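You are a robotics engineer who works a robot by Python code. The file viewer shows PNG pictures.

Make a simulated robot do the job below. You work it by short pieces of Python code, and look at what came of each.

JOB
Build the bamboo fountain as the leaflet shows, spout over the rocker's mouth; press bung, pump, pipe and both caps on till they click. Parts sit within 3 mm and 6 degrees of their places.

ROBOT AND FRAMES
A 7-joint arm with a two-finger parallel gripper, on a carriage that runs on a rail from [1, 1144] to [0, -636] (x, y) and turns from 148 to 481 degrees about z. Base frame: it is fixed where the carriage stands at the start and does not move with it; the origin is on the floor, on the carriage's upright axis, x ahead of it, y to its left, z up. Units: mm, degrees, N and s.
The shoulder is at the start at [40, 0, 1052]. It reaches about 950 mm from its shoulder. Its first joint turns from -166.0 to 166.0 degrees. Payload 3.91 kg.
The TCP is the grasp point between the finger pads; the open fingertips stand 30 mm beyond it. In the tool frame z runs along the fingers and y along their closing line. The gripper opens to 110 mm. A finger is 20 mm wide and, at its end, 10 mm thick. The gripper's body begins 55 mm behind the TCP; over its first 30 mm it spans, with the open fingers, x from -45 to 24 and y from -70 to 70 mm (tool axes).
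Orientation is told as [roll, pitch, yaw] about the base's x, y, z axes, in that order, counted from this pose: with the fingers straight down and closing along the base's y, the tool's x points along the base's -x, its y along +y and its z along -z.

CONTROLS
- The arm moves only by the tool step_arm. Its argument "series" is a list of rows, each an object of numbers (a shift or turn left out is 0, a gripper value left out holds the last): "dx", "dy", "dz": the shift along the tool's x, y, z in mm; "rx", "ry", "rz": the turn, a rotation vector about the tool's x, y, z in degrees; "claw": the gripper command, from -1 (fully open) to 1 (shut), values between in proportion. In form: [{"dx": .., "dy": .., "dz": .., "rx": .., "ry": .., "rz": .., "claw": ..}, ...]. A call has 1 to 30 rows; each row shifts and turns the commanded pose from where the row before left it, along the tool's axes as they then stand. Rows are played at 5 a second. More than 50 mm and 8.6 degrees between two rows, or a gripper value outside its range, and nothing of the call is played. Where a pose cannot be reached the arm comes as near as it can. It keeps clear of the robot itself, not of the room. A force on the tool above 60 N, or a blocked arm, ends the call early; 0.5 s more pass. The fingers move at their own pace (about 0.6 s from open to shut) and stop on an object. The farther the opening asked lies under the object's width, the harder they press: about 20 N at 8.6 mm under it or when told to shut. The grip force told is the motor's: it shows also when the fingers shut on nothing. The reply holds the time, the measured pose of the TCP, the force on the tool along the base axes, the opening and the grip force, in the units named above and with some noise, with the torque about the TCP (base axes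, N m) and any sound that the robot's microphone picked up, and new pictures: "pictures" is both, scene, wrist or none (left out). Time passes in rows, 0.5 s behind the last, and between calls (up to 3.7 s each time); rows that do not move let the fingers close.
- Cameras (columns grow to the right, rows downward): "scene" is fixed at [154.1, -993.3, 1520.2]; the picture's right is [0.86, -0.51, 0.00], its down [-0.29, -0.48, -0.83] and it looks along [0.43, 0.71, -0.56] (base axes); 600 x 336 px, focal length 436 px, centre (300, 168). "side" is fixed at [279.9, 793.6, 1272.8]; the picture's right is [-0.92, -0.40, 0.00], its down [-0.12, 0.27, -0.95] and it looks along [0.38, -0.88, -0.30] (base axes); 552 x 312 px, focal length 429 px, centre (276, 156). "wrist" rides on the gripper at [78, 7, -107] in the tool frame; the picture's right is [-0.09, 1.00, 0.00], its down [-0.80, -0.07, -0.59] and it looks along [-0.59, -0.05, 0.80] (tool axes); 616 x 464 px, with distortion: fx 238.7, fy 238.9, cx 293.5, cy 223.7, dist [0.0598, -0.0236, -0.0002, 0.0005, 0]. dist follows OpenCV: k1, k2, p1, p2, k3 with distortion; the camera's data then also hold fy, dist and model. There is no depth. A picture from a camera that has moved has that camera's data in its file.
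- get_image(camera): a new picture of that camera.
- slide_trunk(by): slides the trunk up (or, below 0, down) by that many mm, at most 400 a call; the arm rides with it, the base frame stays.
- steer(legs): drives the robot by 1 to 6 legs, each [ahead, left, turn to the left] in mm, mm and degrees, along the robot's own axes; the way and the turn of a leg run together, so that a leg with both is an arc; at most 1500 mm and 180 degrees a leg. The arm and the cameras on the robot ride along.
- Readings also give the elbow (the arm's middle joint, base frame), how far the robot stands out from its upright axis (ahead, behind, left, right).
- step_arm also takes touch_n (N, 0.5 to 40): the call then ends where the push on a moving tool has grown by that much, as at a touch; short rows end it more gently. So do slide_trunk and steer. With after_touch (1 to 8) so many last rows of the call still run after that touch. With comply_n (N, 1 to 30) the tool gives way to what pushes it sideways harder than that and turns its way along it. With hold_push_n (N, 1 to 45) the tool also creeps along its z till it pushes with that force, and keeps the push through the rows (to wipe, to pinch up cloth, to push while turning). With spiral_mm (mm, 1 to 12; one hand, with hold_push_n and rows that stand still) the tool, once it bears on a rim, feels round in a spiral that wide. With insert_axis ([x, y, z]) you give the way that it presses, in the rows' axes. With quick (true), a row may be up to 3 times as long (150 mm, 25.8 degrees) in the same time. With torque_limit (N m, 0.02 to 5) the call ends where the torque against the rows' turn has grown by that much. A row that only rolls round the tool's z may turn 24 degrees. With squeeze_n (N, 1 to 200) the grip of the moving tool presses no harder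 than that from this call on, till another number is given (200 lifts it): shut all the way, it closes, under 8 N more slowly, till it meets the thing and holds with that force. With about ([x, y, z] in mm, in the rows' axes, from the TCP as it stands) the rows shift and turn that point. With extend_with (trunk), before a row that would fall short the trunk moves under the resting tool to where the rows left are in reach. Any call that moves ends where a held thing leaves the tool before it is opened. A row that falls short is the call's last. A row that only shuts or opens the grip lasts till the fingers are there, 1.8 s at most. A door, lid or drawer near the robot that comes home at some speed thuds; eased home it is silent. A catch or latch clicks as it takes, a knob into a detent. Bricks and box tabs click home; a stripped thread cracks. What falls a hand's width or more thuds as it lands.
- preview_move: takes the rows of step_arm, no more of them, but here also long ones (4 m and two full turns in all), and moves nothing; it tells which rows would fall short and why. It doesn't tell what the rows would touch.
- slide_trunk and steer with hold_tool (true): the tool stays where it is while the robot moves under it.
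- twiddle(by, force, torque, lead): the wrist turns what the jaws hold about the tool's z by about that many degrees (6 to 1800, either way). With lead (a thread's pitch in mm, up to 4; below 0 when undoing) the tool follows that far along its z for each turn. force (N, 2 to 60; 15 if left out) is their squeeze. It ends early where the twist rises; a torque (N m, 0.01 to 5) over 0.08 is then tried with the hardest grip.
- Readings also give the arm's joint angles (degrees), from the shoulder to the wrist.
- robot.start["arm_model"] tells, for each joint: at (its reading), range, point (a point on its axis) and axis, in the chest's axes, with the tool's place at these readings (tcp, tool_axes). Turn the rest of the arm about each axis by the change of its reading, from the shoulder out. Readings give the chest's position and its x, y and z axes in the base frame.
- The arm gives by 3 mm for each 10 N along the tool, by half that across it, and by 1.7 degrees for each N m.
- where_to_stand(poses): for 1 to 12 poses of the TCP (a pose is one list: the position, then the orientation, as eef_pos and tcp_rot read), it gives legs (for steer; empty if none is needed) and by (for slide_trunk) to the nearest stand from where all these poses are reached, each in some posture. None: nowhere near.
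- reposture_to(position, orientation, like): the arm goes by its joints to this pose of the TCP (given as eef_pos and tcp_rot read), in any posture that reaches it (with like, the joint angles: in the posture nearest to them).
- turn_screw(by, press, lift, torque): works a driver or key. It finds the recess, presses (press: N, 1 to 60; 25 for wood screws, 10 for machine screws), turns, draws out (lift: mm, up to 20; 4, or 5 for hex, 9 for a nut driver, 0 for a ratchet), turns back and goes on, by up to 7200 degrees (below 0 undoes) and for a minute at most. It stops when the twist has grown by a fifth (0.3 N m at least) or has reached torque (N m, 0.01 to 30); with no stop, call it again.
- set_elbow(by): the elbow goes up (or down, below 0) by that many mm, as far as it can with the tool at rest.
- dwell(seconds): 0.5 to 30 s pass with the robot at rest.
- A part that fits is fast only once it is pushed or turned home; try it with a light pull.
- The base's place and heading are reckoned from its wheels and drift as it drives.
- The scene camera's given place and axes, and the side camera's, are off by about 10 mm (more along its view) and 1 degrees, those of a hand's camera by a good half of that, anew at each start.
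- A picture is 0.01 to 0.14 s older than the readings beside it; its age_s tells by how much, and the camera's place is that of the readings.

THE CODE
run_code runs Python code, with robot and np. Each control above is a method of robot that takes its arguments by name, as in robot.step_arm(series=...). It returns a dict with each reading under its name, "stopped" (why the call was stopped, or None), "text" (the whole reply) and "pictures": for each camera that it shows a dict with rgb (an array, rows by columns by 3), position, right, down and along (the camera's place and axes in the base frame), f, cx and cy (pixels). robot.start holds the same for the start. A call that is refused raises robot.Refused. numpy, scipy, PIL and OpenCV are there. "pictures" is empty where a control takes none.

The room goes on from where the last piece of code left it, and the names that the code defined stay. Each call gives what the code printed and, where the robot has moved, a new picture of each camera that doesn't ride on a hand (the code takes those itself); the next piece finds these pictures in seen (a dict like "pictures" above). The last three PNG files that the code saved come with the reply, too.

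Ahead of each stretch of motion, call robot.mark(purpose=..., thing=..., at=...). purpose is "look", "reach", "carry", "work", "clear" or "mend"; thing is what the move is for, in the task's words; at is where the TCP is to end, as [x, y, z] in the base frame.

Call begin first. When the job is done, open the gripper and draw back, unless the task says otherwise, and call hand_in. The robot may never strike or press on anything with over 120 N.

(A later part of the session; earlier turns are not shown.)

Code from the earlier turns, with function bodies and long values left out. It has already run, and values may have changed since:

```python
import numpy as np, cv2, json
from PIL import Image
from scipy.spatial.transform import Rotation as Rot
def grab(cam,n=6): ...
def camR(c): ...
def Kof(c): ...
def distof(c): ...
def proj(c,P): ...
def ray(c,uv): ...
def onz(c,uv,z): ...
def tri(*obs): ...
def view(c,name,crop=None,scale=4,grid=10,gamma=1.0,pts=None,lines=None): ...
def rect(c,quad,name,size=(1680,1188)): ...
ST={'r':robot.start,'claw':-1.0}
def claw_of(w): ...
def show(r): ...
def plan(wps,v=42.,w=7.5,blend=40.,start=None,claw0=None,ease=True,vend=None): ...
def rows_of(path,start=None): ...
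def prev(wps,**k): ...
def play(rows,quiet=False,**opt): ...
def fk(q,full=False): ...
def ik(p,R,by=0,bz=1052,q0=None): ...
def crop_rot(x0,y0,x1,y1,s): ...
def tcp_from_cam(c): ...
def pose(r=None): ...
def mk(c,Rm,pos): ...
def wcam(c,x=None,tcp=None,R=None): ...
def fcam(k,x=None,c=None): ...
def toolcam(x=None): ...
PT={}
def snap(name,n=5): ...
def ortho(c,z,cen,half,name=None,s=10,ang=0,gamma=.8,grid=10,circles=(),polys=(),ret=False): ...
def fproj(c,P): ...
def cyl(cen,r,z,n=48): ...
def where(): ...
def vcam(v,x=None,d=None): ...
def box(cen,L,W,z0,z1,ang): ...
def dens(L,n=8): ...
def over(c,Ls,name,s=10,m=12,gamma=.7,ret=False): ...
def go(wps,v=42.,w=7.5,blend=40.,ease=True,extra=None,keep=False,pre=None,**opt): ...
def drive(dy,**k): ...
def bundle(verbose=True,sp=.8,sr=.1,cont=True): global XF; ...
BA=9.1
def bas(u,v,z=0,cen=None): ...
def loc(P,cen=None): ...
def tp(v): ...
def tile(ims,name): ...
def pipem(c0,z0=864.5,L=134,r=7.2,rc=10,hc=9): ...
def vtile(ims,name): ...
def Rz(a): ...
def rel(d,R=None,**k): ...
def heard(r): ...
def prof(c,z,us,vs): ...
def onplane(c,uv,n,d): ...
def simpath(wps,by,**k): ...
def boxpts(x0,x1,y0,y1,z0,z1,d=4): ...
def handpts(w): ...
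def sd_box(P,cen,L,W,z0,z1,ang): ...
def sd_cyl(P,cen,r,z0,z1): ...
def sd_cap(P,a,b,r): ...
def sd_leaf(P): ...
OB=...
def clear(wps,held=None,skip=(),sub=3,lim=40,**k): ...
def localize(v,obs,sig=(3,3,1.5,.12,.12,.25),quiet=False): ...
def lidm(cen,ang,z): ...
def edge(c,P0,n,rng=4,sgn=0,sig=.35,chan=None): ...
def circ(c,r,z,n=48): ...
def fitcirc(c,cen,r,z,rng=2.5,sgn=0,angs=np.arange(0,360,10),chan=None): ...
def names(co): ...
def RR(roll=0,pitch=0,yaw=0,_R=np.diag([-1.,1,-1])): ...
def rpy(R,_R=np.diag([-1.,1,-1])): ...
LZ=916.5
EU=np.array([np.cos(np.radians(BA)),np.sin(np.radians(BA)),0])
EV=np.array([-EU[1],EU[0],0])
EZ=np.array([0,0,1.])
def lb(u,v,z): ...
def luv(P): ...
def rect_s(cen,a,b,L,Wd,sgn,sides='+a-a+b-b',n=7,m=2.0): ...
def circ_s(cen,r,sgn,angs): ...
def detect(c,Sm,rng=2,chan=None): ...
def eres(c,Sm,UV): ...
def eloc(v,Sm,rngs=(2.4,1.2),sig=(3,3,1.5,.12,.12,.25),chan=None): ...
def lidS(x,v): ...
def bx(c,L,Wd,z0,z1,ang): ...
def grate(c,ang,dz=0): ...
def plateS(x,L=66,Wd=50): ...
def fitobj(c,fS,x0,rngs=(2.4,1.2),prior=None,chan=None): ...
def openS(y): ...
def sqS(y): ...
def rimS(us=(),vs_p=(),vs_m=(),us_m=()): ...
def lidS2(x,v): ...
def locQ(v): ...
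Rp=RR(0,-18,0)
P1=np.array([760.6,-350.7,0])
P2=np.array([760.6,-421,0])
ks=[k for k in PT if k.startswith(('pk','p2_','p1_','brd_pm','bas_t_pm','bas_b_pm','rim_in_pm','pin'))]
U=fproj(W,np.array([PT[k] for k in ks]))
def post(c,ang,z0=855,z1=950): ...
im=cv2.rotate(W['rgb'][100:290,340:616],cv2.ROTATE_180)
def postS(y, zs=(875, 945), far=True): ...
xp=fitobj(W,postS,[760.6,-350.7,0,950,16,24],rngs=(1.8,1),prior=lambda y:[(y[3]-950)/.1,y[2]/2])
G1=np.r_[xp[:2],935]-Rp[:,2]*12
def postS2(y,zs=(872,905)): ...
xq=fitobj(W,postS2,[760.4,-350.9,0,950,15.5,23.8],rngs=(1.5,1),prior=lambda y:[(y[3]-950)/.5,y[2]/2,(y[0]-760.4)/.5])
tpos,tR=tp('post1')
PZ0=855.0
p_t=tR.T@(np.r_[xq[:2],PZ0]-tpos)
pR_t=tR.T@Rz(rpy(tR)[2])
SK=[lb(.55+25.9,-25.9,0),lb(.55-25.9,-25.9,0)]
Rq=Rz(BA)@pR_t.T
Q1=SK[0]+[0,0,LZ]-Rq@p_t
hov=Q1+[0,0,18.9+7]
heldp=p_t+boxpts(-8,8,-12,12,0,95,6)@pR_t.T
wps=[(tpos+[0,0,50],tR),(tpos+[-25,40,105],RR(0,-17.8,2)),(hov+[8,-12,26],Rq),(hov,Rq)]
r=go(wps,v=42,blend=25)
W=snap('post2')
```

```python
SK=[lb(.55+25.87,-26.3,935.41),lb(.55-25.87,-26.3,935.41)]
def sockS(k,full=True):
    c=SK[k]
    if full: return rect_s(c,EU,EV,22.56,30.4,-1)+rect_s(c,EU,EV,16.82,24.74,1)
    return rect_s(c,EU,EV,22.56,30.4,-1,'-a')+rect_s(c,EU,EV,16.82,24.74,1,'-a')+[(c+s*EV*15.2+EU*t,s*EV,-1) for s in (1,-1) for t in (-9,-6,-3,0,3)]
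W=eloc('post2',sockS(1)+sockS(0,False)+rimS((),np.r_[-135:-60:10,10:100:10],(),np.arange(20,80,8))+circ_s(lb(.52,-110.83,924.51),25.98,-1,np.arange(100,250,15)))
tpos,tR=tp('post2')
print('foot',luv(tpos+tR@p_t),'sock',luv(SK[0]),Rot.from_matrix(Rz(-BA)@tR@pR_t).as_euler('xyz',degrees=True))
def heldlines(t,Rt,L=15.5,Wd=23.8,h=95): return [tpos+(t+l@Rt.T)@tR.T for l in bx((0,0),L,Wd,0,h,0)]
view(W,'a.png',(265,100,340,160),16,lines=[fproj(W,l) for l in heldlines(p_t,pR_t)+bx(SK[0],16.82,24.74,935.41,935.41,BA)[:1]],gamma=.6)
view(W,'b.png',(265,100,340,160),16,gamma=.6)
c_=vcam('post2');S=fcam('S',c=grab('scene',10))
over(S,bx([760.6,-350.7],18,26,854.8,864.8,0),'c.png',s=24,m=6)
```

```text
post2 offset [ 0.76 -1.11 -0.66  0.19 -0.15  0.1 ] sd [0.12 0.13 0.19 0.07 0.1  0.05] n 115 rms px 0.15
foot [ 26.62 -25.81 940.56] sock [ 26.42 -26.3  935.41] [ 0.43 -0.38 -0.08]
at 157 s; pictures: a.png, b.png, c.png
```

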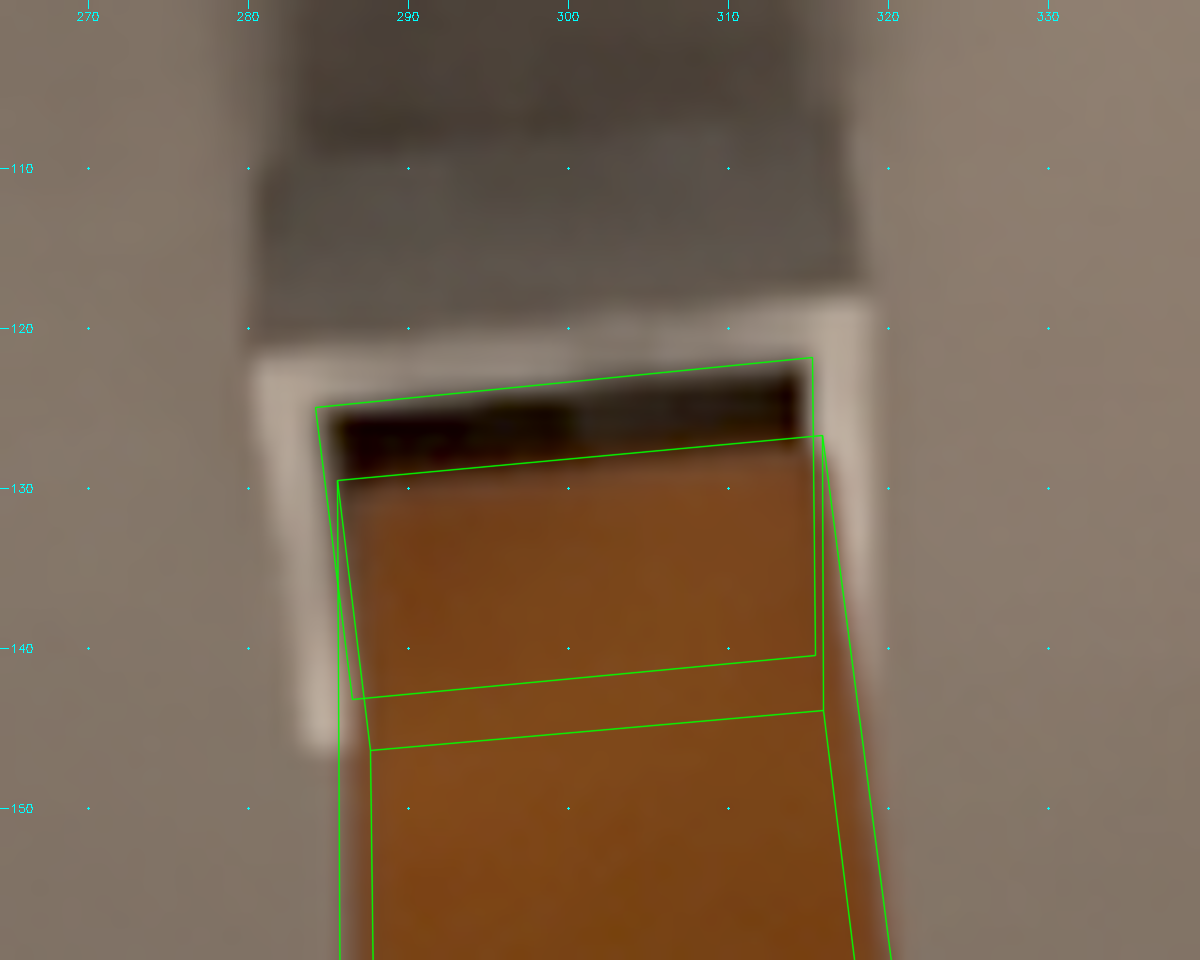

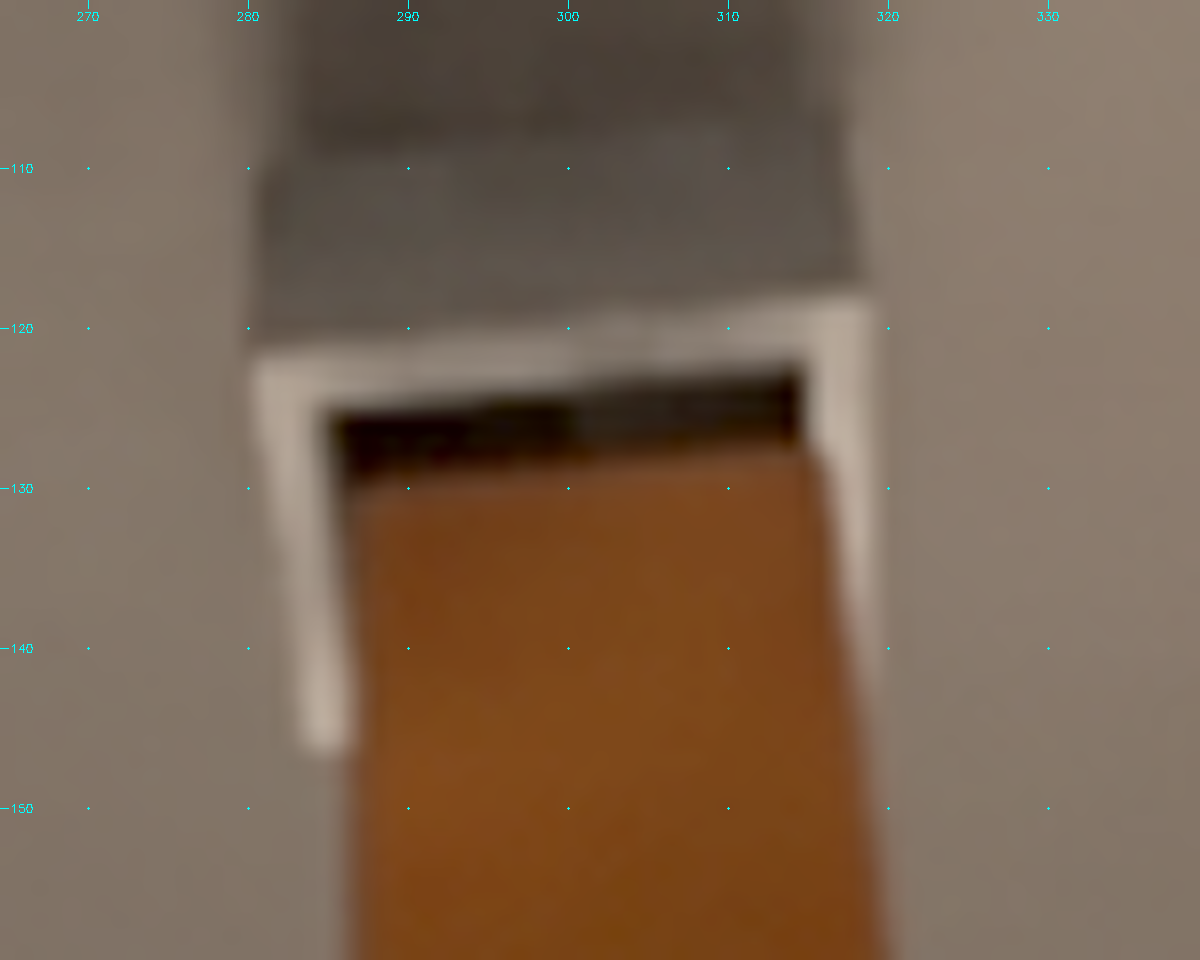

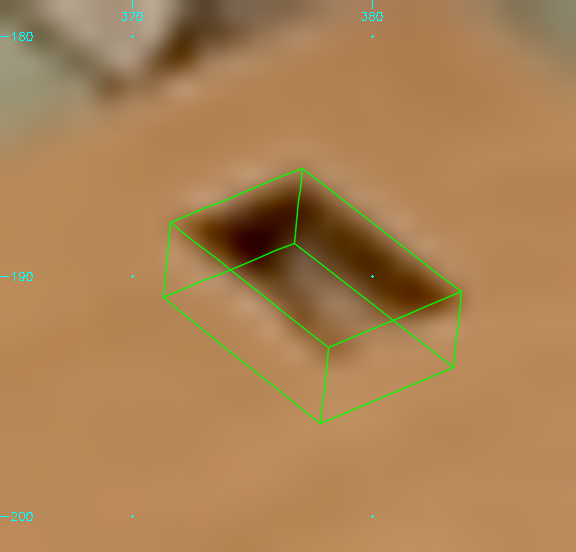

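```python
def lower(v,pn,Rn,steps,**opt):
    st=tp(v);path=[(np.array(pn,float),Rn,ST['claw'])]
    for s in steps: path.append((path[-1][0]-[0,0,s],Rn,ST['claw']))
    return play(rows_of(path,st),**opt)
Rq=Rz(BA)@pR_t.T
foot=lb(26.35,-26.45,938.0)
r=lower('post2',foot-Rq@p_t,Rq,[1.5]*4+[2.5]*5+[1.2]*6,touch_n=4.5)
print(heard(r))
W=snap('post3')
def locS(v,extra=()): return eloc(v,sockS(1)+rimS((),np.r_[-135:-60:10,10:100:10],(),np.arange(20,80,8))+circ_s(lb(.52,-110.83,924.51),25.98,-1,np.arange(100,250,15))+list(extra))
W=locS('post3');tpos,tR=tp('post3');print('foot',luv(tpos+tR@p_t),Rot.from_matrix(Rz(-BA)@tR@pR_t).as_euler('xyz',degrees=True))
view(W,'w.png',(220,20,400,260),5,grid=10,gamma=.7,lines=[fproj(W,l) for l in heldlines(p_t,pR_t)[1:2]])
```

```text
stopped: stopped in row 16: the force on the tool changed by as much as was asked; the commanded pose now lies on the row's line, as far along as the tool got | eef_pos=[600.5, -108.9, 1011.9] tcp_rot=[-0.2, -17.7, 9.0] contact_force=[0.5, 0.1, 0.5] ft_torque=[-0.02, 0.01, 0.01] grip_width=23.5 grip_force=19.6 joint angles=[-16.7, 32.2, 14.5, 89.1, -19.5, 44.2, 31.2] robot x, y, heading=[-1.2, -372.7, -0.1]
   > joints allow a turn about the tool's z of: [190.0, -230.0]
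   > stopped in row 16: the force on the tool changed by as much as was asked; the commanded pose now lies on the row's line, as far along as the tool got
[]
post3 offset [ 0.1  -0.88 -1.01  0.19 -0.23  0.08] sd [0.08 0.09 0.2  0.06 0.09 0.06] n 91 rms px 0.13
foot [ 25.97 -26.15 917.22] [ 0.04 -0.08 -0.04]
at 161 s; pictures: scene, side, w.png
```

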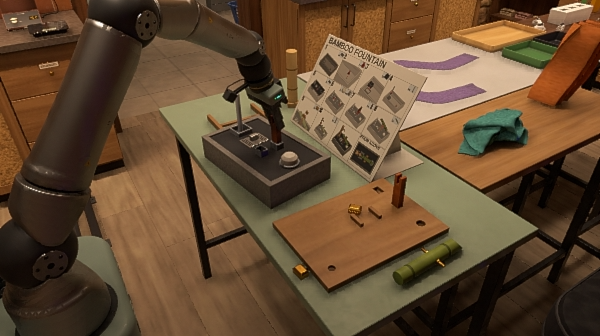

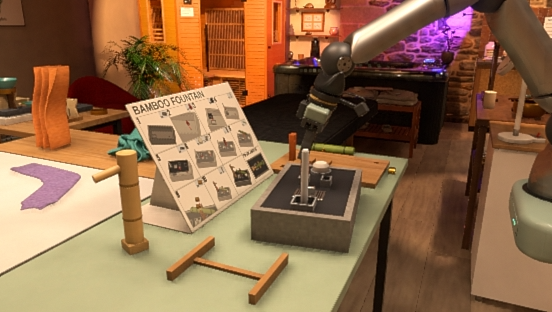

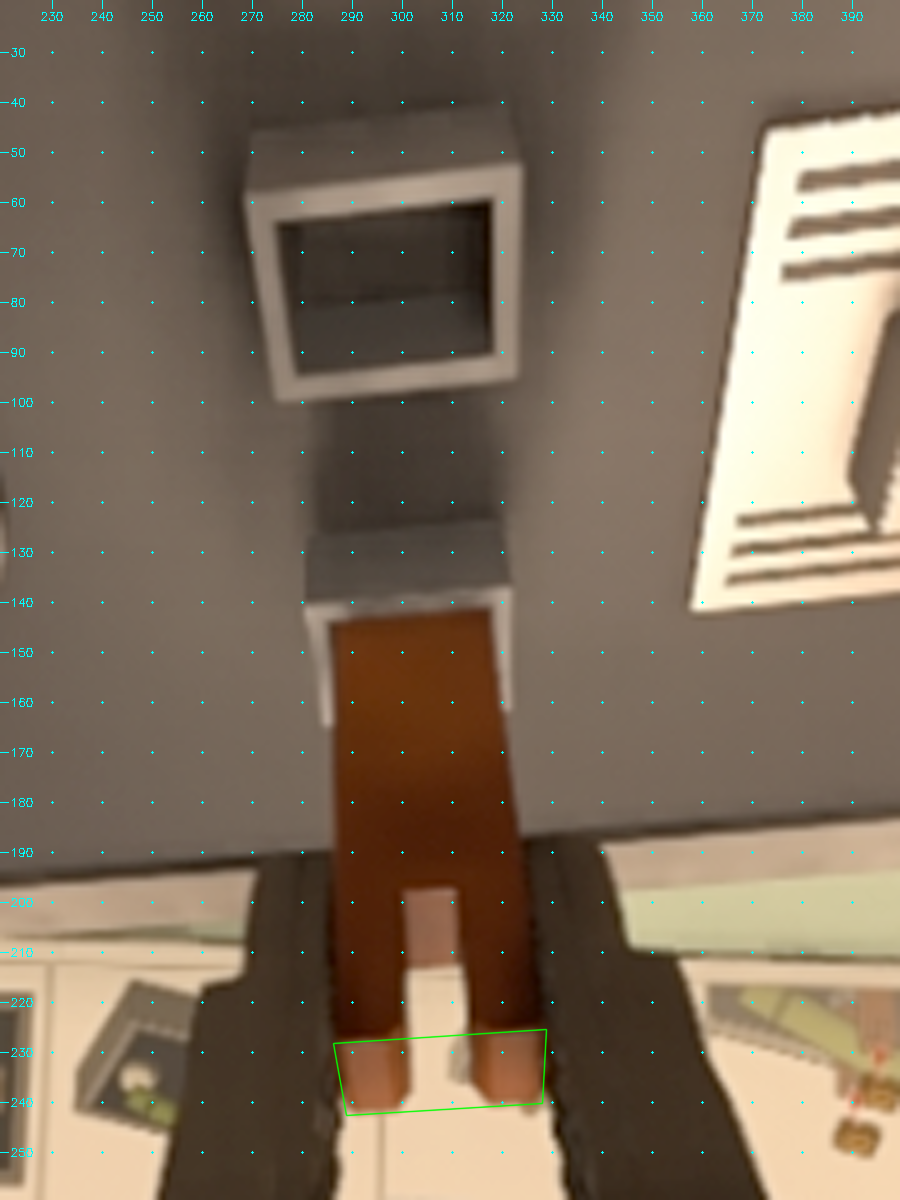

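```python
PTOP=1012.0
OB['postA']=lambda P:sd_box(P,SK[0],15.6,23.8,LZ,PTOP,BA)
tpos,tR=pose()
G2=P2+[0,0,935]-Rp[:,2]*12
H2=G2-Rp[:,2]*50
wps=[(tpos+[-6,0,58],tR,claw_of(44)),(np.array([665,-235,1062.]),RR(0,-18,5),claw_of(44)),(H2+[-8,8,14],Rp),(H2,Rp,claw_of(44))]
clear(wps,claw0=claw_of(42),blend=22)
robot.mark(purpose='clear',thing='first post',at=(tpos+[-6,0,58]).tolist())
r=play([dict(claw=claw_of(42))],quiet=True);print(heard(r))
robot.mark(purpose='reach',thing='second post',at=G2.tolist())
r=go(wps,blend=22,v=44)
print(heard(r))
W=snap('post4')
ks=[k for k in PT if k.startswith(('pk','p2_','brd_pm','bas_t_pm','bas_b_pm','pin'))];U=fproj(W,np.array([PT[k] for k in ks]));print(dict(zip(ks,U.round(1).tolist())))
view(W,'w.png',None,2,grid=50);view(W,'a.png',(270,95,410,215),9,pts=U)
print(tp('post4')[0],rpy(tp('post4')[1]))
```

```text
12 rows; clearances: [(('fing', 'postA'), (8.1, 1)), (('fing', 'post2'), (18.3, 12))]
[]
stopped: None | eef_pos=[742.5, -420.3, 995.3] tcp_rot=[-0.4, -18.0, 0.5] contact_force=[0.3, -0.2, -0.4] ft_torque=[0.03, 0.01, 0.0] grip_width=43.4 grip_force=0.1 joint angles=[11.3, 45.1, 12.4, 68.3, -10.4, 49.5, 1.2] robot x, y, heading=[-1.2, -372.7, -0.1]
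   > joints allow a turn about the tool's z of: [200.0, -200.0]
[]
{'bas_t_pm': [634.4, 57.6], 'brd_pm': [192.1, 170.7], 'bas_b_pm': [562.2, 14.1], 'pk2_mm': [286.4, 118.8], 'pk2_mp': [314.7, 116.3], 'pk2_pm': [287.8, 136.0], 'pk1_mm': [363.4, 112.1], 'pk1_mp': [393.2, 109.0], 'pk1_pm': [360.1, 130.0], 'p2_mm': [288.1, 186.1], 'p2_mp': [320.0, 183.3], 'p2_pm': [290.1, 200.3], 'p2_pp': [319.9, 198.9], 'p2_slot_m': [298.0, 165.2], 'p2_slot_p': [307.8, 164.1], 'pin_p': [117.0, 73.2], 'pin_m': [45.2, 82.7]}
[ 741.72 -420.34  995.64] [ -0.5  -18.03   0.58]
at 164 s; pictures: scene, side, w.png, a.png
```

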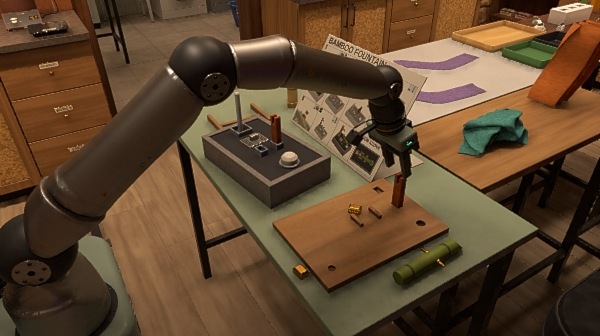

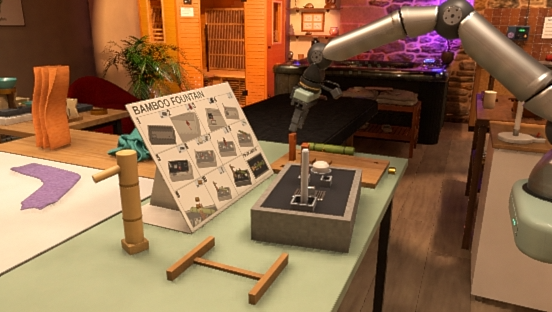

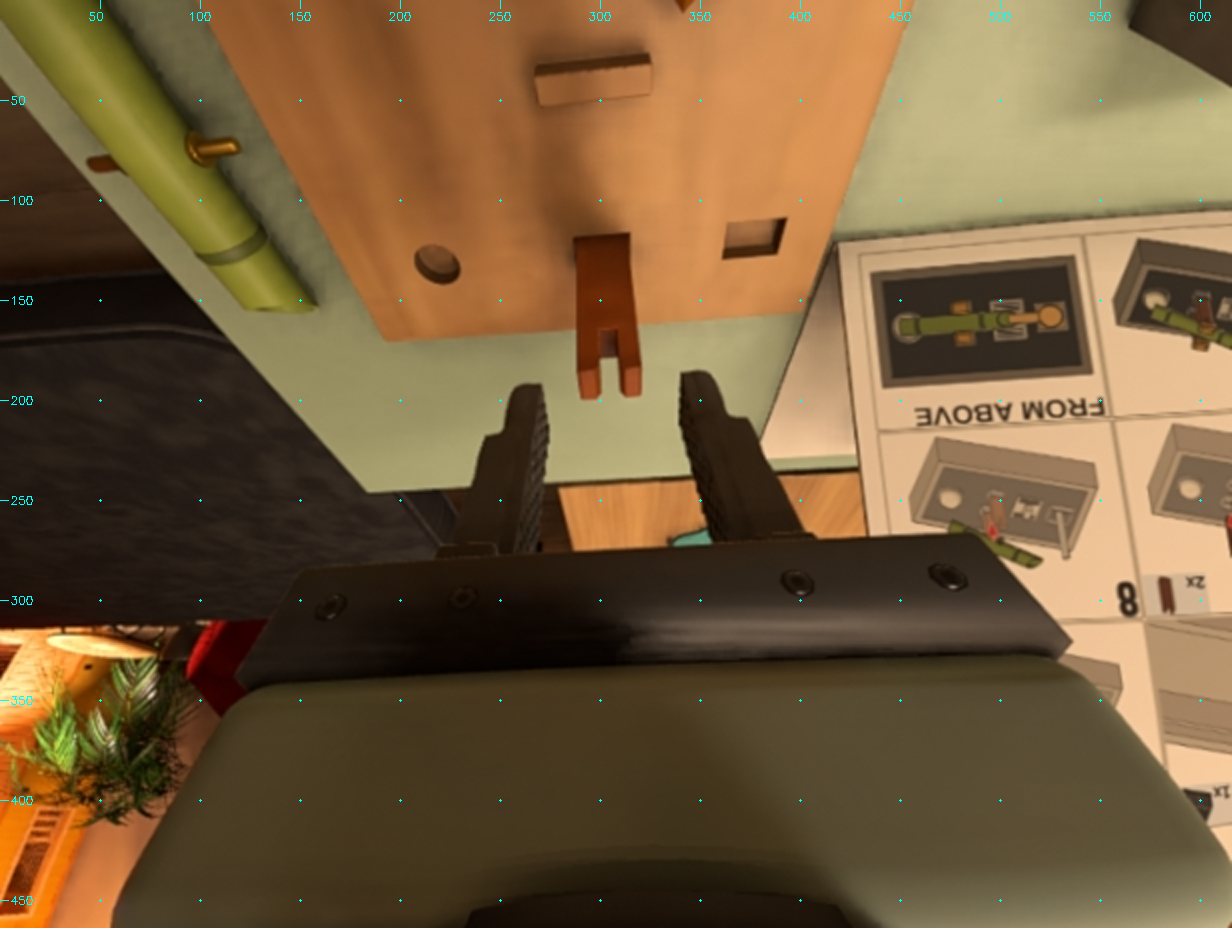

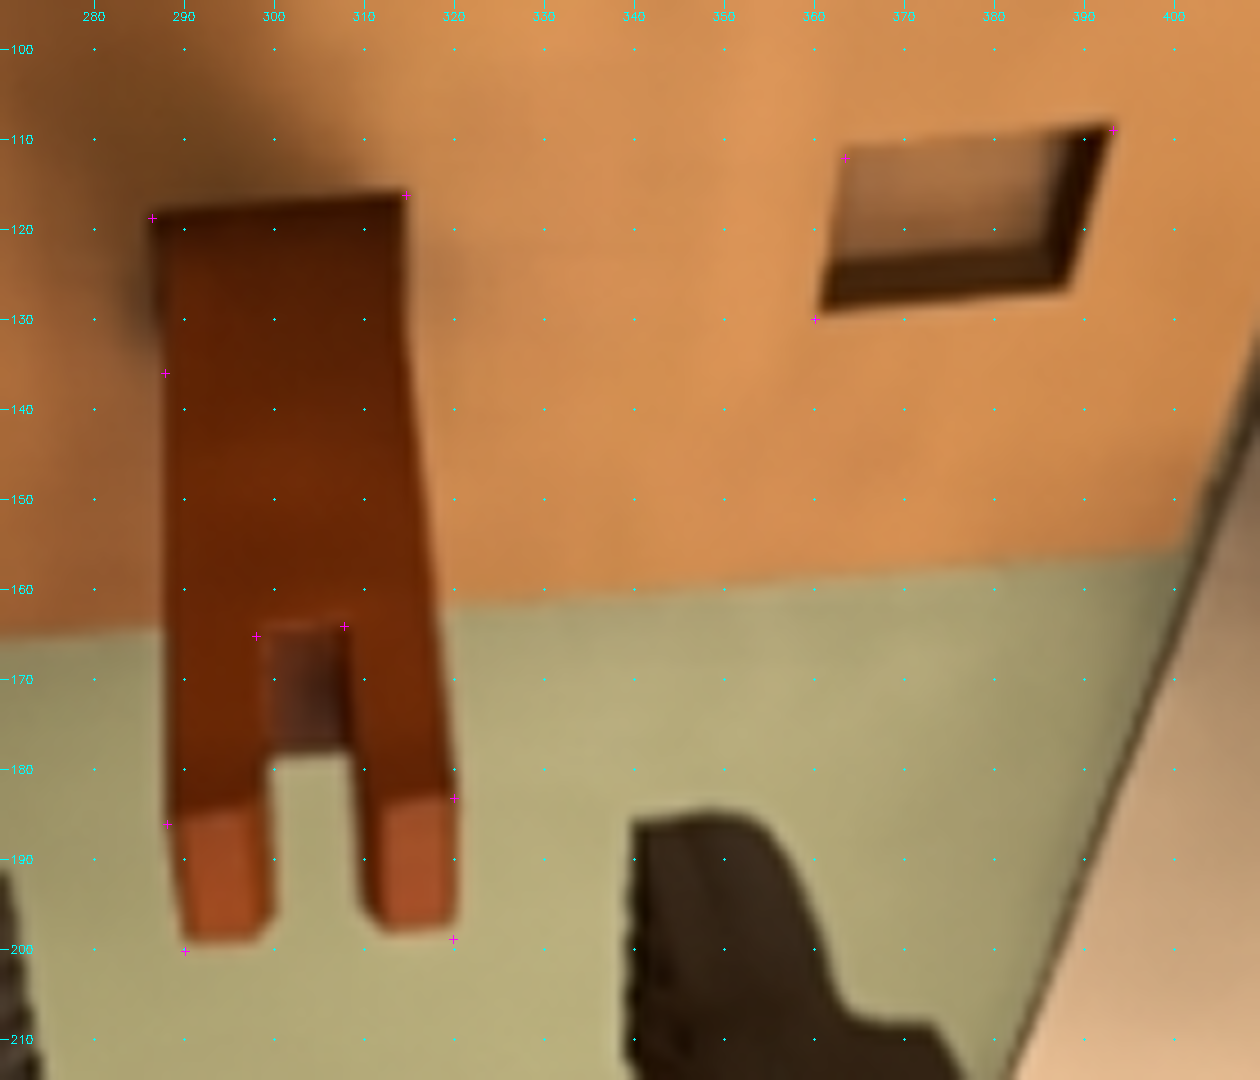

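```python
W=localize('post4',[('pk2_mm',(286.3,117.8)),('pk2_mp',(314.6,115.6)),('pk1_mm',(363.5,111.0)),('pk1_mp',(393.3,108.1)),('pk1_pm',(360.6,129.3)),('brd_pm',(192.0,170.0)),('bas_b_pm',(564.0,13.6))])
xp=fitobj(W,postS,[760.6,-421,0,950,15.5,23.8],rngs=(1.8,1),prior=lambda y:[(y[3]-950)/.1,y[2]/2])
ST['cmd']=tp('post4')
G2=np.r_[xp[:2],935]-Rp[:,2]*12
r=go([(G2,Rp,claw_of(42))],keep=True,v=22,extra=[dict(claw=1.0)])
print(heard(r))
W=snap('post5')
ks=['pk2_mm','pk2_mp','pk1_mm','pk1_mp','pk1_pm','brd_pm'];U=fproj(W,np.array([PT[k] for k in ks]));print(dict(zip(ks,U.round(1).tolist())))
view(W,'w.png',(260,110,430,250),8,grid=10,pts=U)
print(tp('post5')[0],rpy(tp('post5')[1]))
```

```text
post4 offset [ 0.87  0.15 -0.26 -0.11 -0.04  0.08] sd [0.38 0.33 0.37 0.11 0.12 0.09] res [ 0.1  0.1  0.2 -0.2  0.2  0.3  0.4  0.2 -0.2  0.  -0.3 -0.  -0.3 -0.4]
fit [ 760.96 -420.99    0.2   950.     15.76   23.9 ] sd [0.15 0.1  0.67 0.1  0.21 0.13] rms 0.21 n 32
stopped: None | eef_pos=[758.0, -421.2, 947.3] tcp_rot=[0.2, -17.9, -0.3] contact_force=[0.4, 0.5, -0.4] ft_torque=[0.01, 0.03, 0.0] grip_width=23.8 grip_force=20.0 joint angles=[10.7, 50.6, 11.8, 65.8, -10.4, 46.5, 1.6] robot x, y, heading=[-1.2, -372.7, -0.1]
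   > joints allow a turn about the tool's z of: [200.0, -200.0]
[]
{'pk2_mm': [283.0, 134.3], 'pk2_mp': [317.5, 130.9], 'pk1_mm': [377.4, 125.1], 'pk1_mp': [414.3, 120.8], 'pk1_pm': [372.5, 145.7], 'brd_pm': [173.2, 193.6]}
[ 758.05 -420.44  947.91] [  0.16 -17.95  -0.13]
at 166 s; pictures: scene, side, w.png
```

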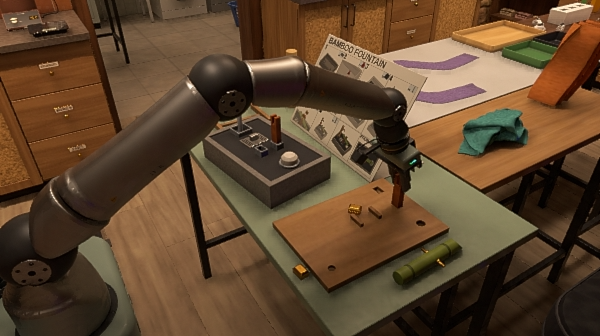

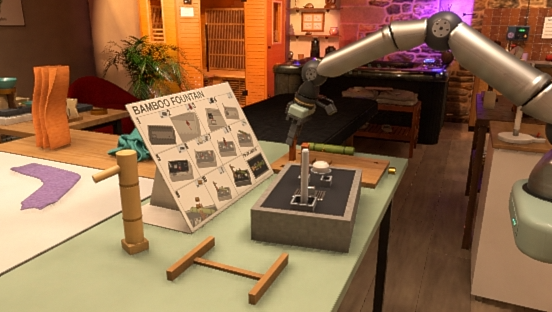

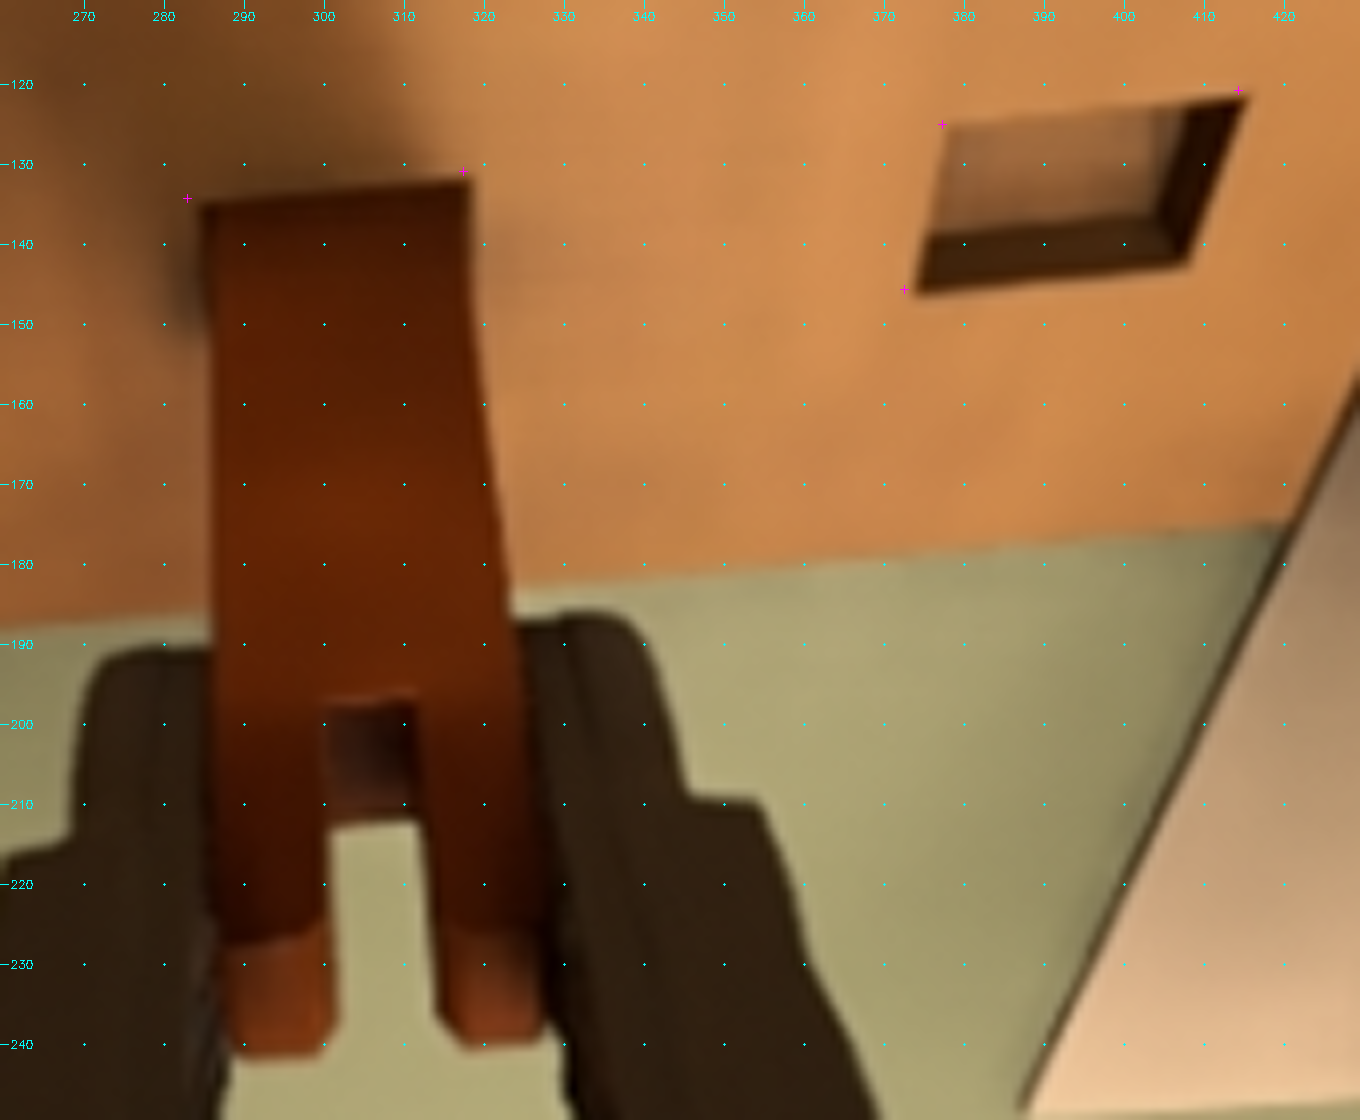

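```python
W=localize('post5',[('pk2_mm',(284.2,134.8)),('pk2_mp',(318.4,131.7)),('pk1_mm',(377.9,125.4)),('pk1_mp',(415.6,121.4)),('pk1_pm',(373.8,146.4))])
xq=fitobj(W,postS2,[760.9,-421,0,950,15.5,23.8],rngs=(1.5,1),prior=lambda y:[(y[3]-950)/.5,y[2]/2,(y[0]-760.9)/.5])
tpos,tR=tp('post5');print(tpos,rpy(tR))
p_t=tR.T@(np.r_[xq[:2],855.0]-tpos); pR_t=tR.T@Rz(rpy(tR)[2]);print(p_t)
Rq=Rz(BA)@pR_t.T
Q2=np.r_[SK[1][:2],LZ]-Rq@p_t;print(Q2,rpy(Rq))
hov=Q2+[0,0,18.9+7.5]
OB.pop('post2')
heldp=p_t+boxpts(-8,8,-12,12,0,95,6)@pR_t.T
wps=[(tpos+[0,0,50],tR),(tpos+[-30,38,108],RR(0,-17.8,2)),(hov+[4,-34,26],Rq),(hov+[0,0,12],Rq),(hov,Rq)]
clear(wps,held=heldp,skip=('board','table'),blend=25)
robot.mark(purpose='carry',thing='second post',at=Q2.tolist())
r=go(wps,v=42,blend=25)
print(heard(r))
W=snap('post6'); view(W,'w.png',(130,0,470,290),4,grid=20)
print(tp('post6')[0],rpy(tp('post6')[1]))
```

```text
post5 offset [-0.37 -0.76 -0.3  -0.01  0.01 -0.05] sd [0.47 0.26 0.6  0.12 0.12 0.18] res [-0.1  0.1  0.1 -0.2  0.5  0.2 -0.2 -0.  -0.3 -0.2]
fit [ 761.1  -421.34   -1.62  950.34   15.33   24.05] sd [0.49 0.1  0.68 0.33 0.22 0.16] rms 0.3 n 32
[ 757.68 -421.2   947.61] [  0.15 -17.94  -0.17]
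[25.27 -0.36 89.16]
[ 550.02 -117.46 1009.11] [  0.15 -17.94   9.1 ]
13 rows; clearances: [(('held', 'socks'), (8.2, 13)), (('held', 'stone'), (22.4, 9)), (('held', 'lid'), (26.4, 13)), (('fing', 'postA'), (28.6, 13)), (('held', 'postA'), (35.2, 11))]
stopped: None | eef_pos=[550.4, -118.0, 1034.4] tcp_rot=[0.4, -18.0, 8.8] contact_force=[0.4, -0.3, 0.4] ft_torque=[-0.07, -0.01, -0.01] grip_width=23.8 grip_force=19.9 joint angles=[-15.8, 23.8, 16.1, 98.5, -18.1, 42.9, 32.3] robot x, y, heading=[-1.2, -372.7, -0.1]
   > joints allow a turn about the tool's z of: [200.0, -230.0]
[]
[ 551.05 -117.7  1034.72] [  0.41 -17.91   8.92]
at 169 s; pictures: scene, side, w.png
```

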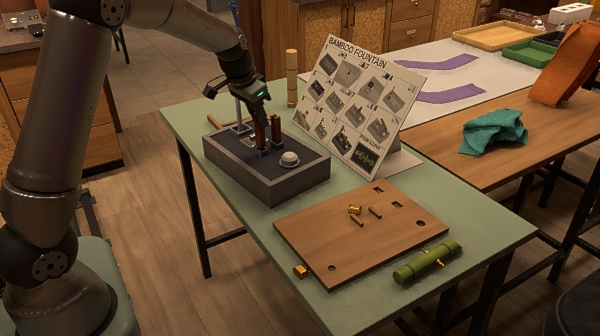

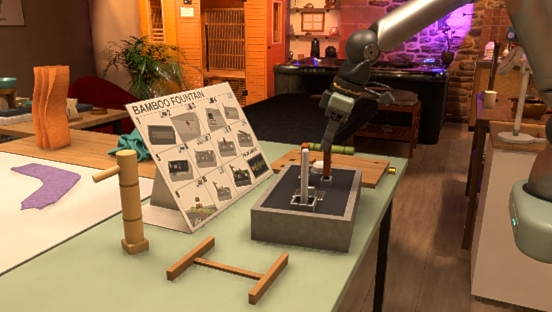

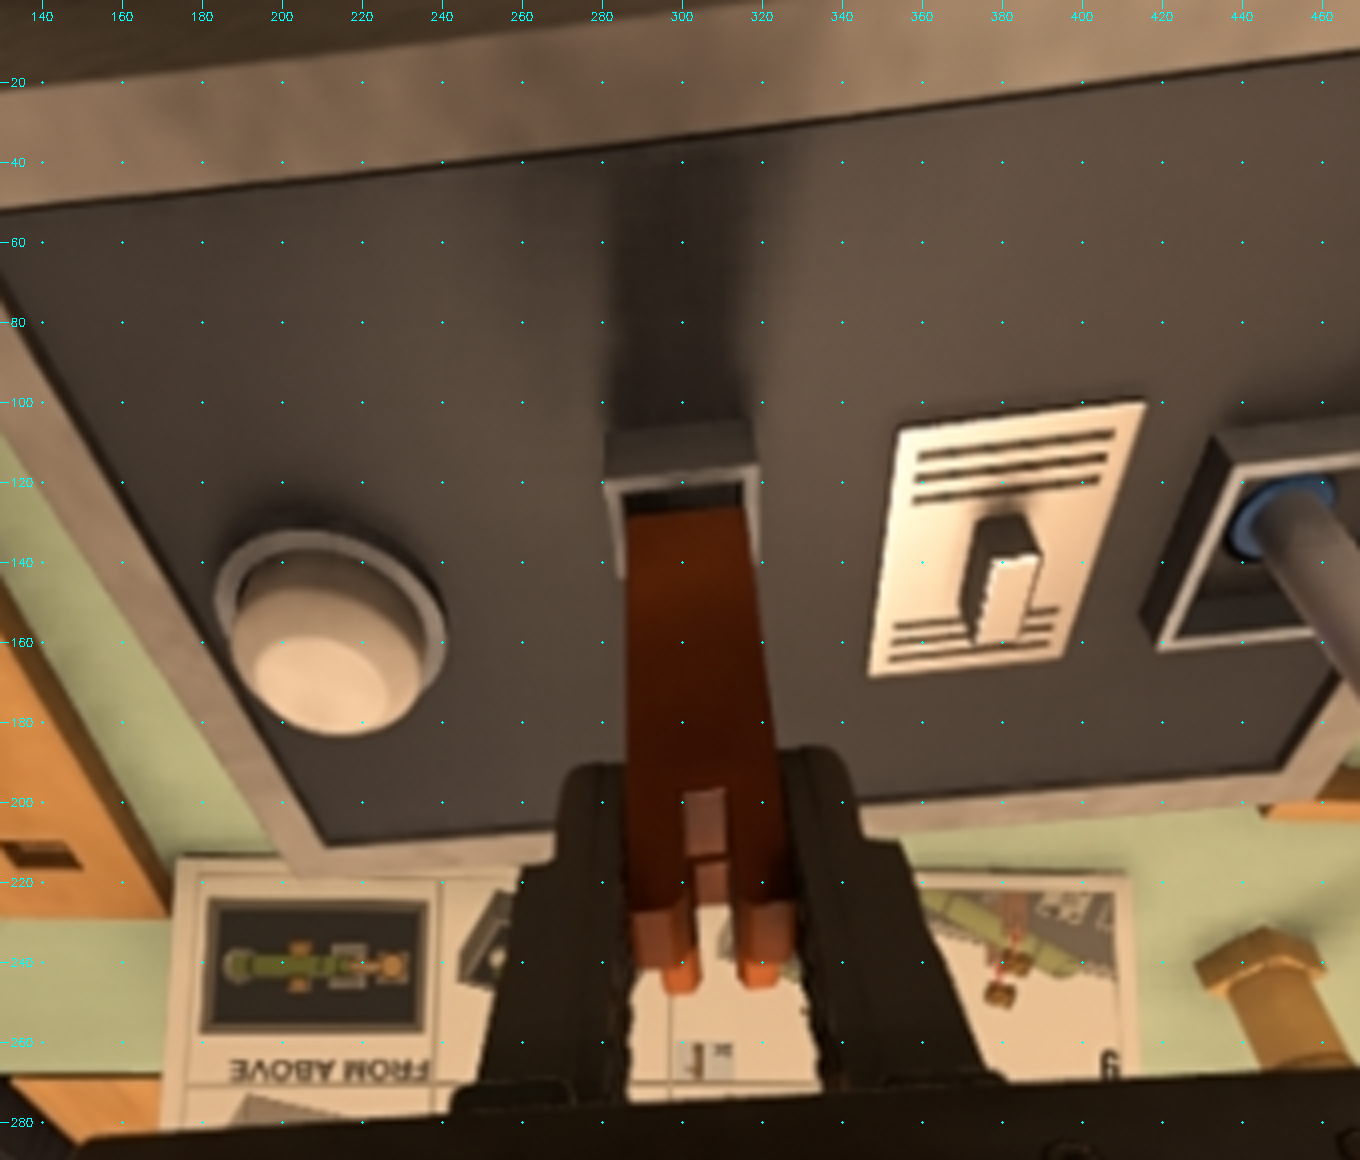

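```python
def locS2(v,full=True): return eloc(v,(sockS(1,False) if full else [])+rimS((),np.r_[-135:-80:10,30:130:10],np.arange(-110,80,12),np.arange(-60,80,10))+circ_s(lb(.52,-110.83,924.51),25.98,-1,np.arange(100,250,15)))
W=locS2('post6')
tpos,tR=tp('post6')
print('foot',luv(tpos+tR@p_t),'sock',luv(SK[1]),Rot.from_matrix(Rz(-BA)@tR@pR_t).as_euler('xyz',degrees=True))
view(W,'a.png',(265,100,340,160),16,lines=[fproj(W,l) for l in heldlines(p_t,pR_t)+bx(SK[1],16.82,24.74,935.41,935.41,BA)[:1]+bx(SK[1],22.56,30.4,935.41,935.41,BA)[:1]],gamma=.6)
```

```text
post6 offset [ 0.35 -0.5  -1.02  0.28 -0.06  0.07] sd [0.11 0.18 0.18 0.07 0.08 0.04] n 80 rms px 0.17
foot [-23.95 -26.42 941.1 ] sock [-25.32 -26.3  935.41] [ 0.51 -0.07 -0.02]
at 169 s; pictures: a.png
```

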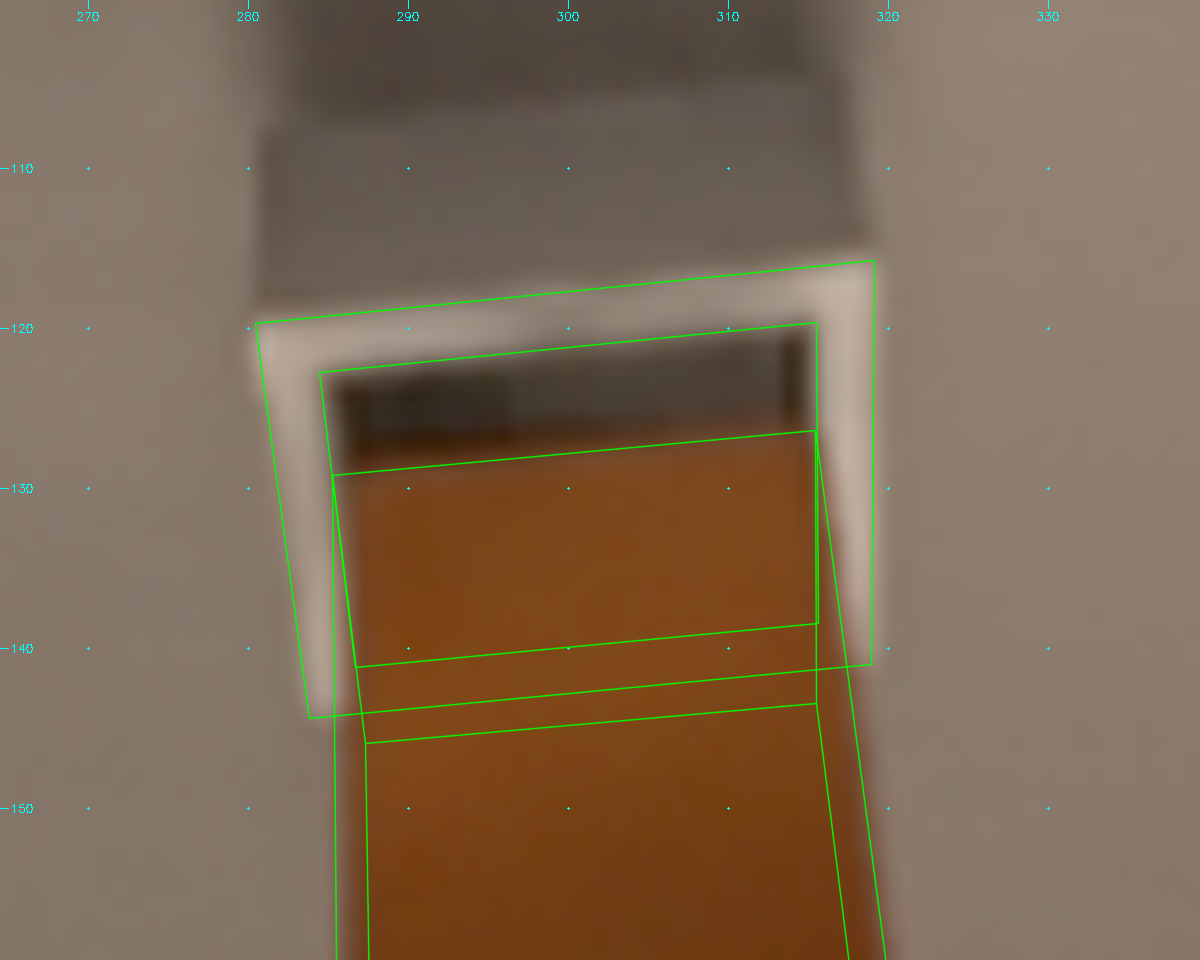

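```python
Rq=Rz(BA)@pR_t.T
foot=lb(-24.85,-26.6,938.0)
r=lower('post6',foot-Rq@p_t,Rq,[1.5]*4+[2.5]*5+[1.2]*6,touch_n=4.5)
print(heard(r))
W=snap('post7')
W=locS2('post7',False);tpos,tR=tp('post7');print('foot',luv(tpos+tR@p_t),Rot.from_matrix(Rz(-BA)@tR@pR_t).as_euler('xyz',degrees=True))
view(W,'w.png',(220,60,400,260),5,grid=10,gamma=.7)
W4=vcam('post4');view(W4,'a.png',(0,0,180,175),7,grid=10)
S=fcam('S',c=grab('scene',12));view(S,'b.png',(385,228,470,295),16,gamma=.7)
```

```text
stopped: stopped in row 16: the force on the tool changed by as much as was asked; the commanded pose now lies on the row's line, as far along as the tool got | eef_pos=[549.1, -117.2, 1009.3] tcp_rot=[-0.2, -18.4, 9.0] contact_force=[1.3, 0.1, 0.4] ft_torque=[-0.03, 0.0, -0.02] grip_width=23.8 grip_force=19.8 joint angles=[-17.3, 25.2, 14.6, 100.7, -20.3, 39.1, 34.7] robot x, y, heading=[-1.2, -372.7, -0.1]
   > joints allow a turn about the tool's z of: [200.0, -240.0]
   > stopped in row 16: the force on the tool changed by as much as was asked; the commanded pose now lies on the row's line, as far along as the tool got
[]
post7 offset [ 0.27  0.93  0.61  0.02 -0.06  0.06] sd [0.1  0.28 0.3  0.07 0.1  0.05] n 55 rms px 0.15
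foot [-24.34 -26.46 916.04] [-0.24 -0.52 -0.18]
at 173 s; pictures: scene, side, w.png, a.png, b.png
```

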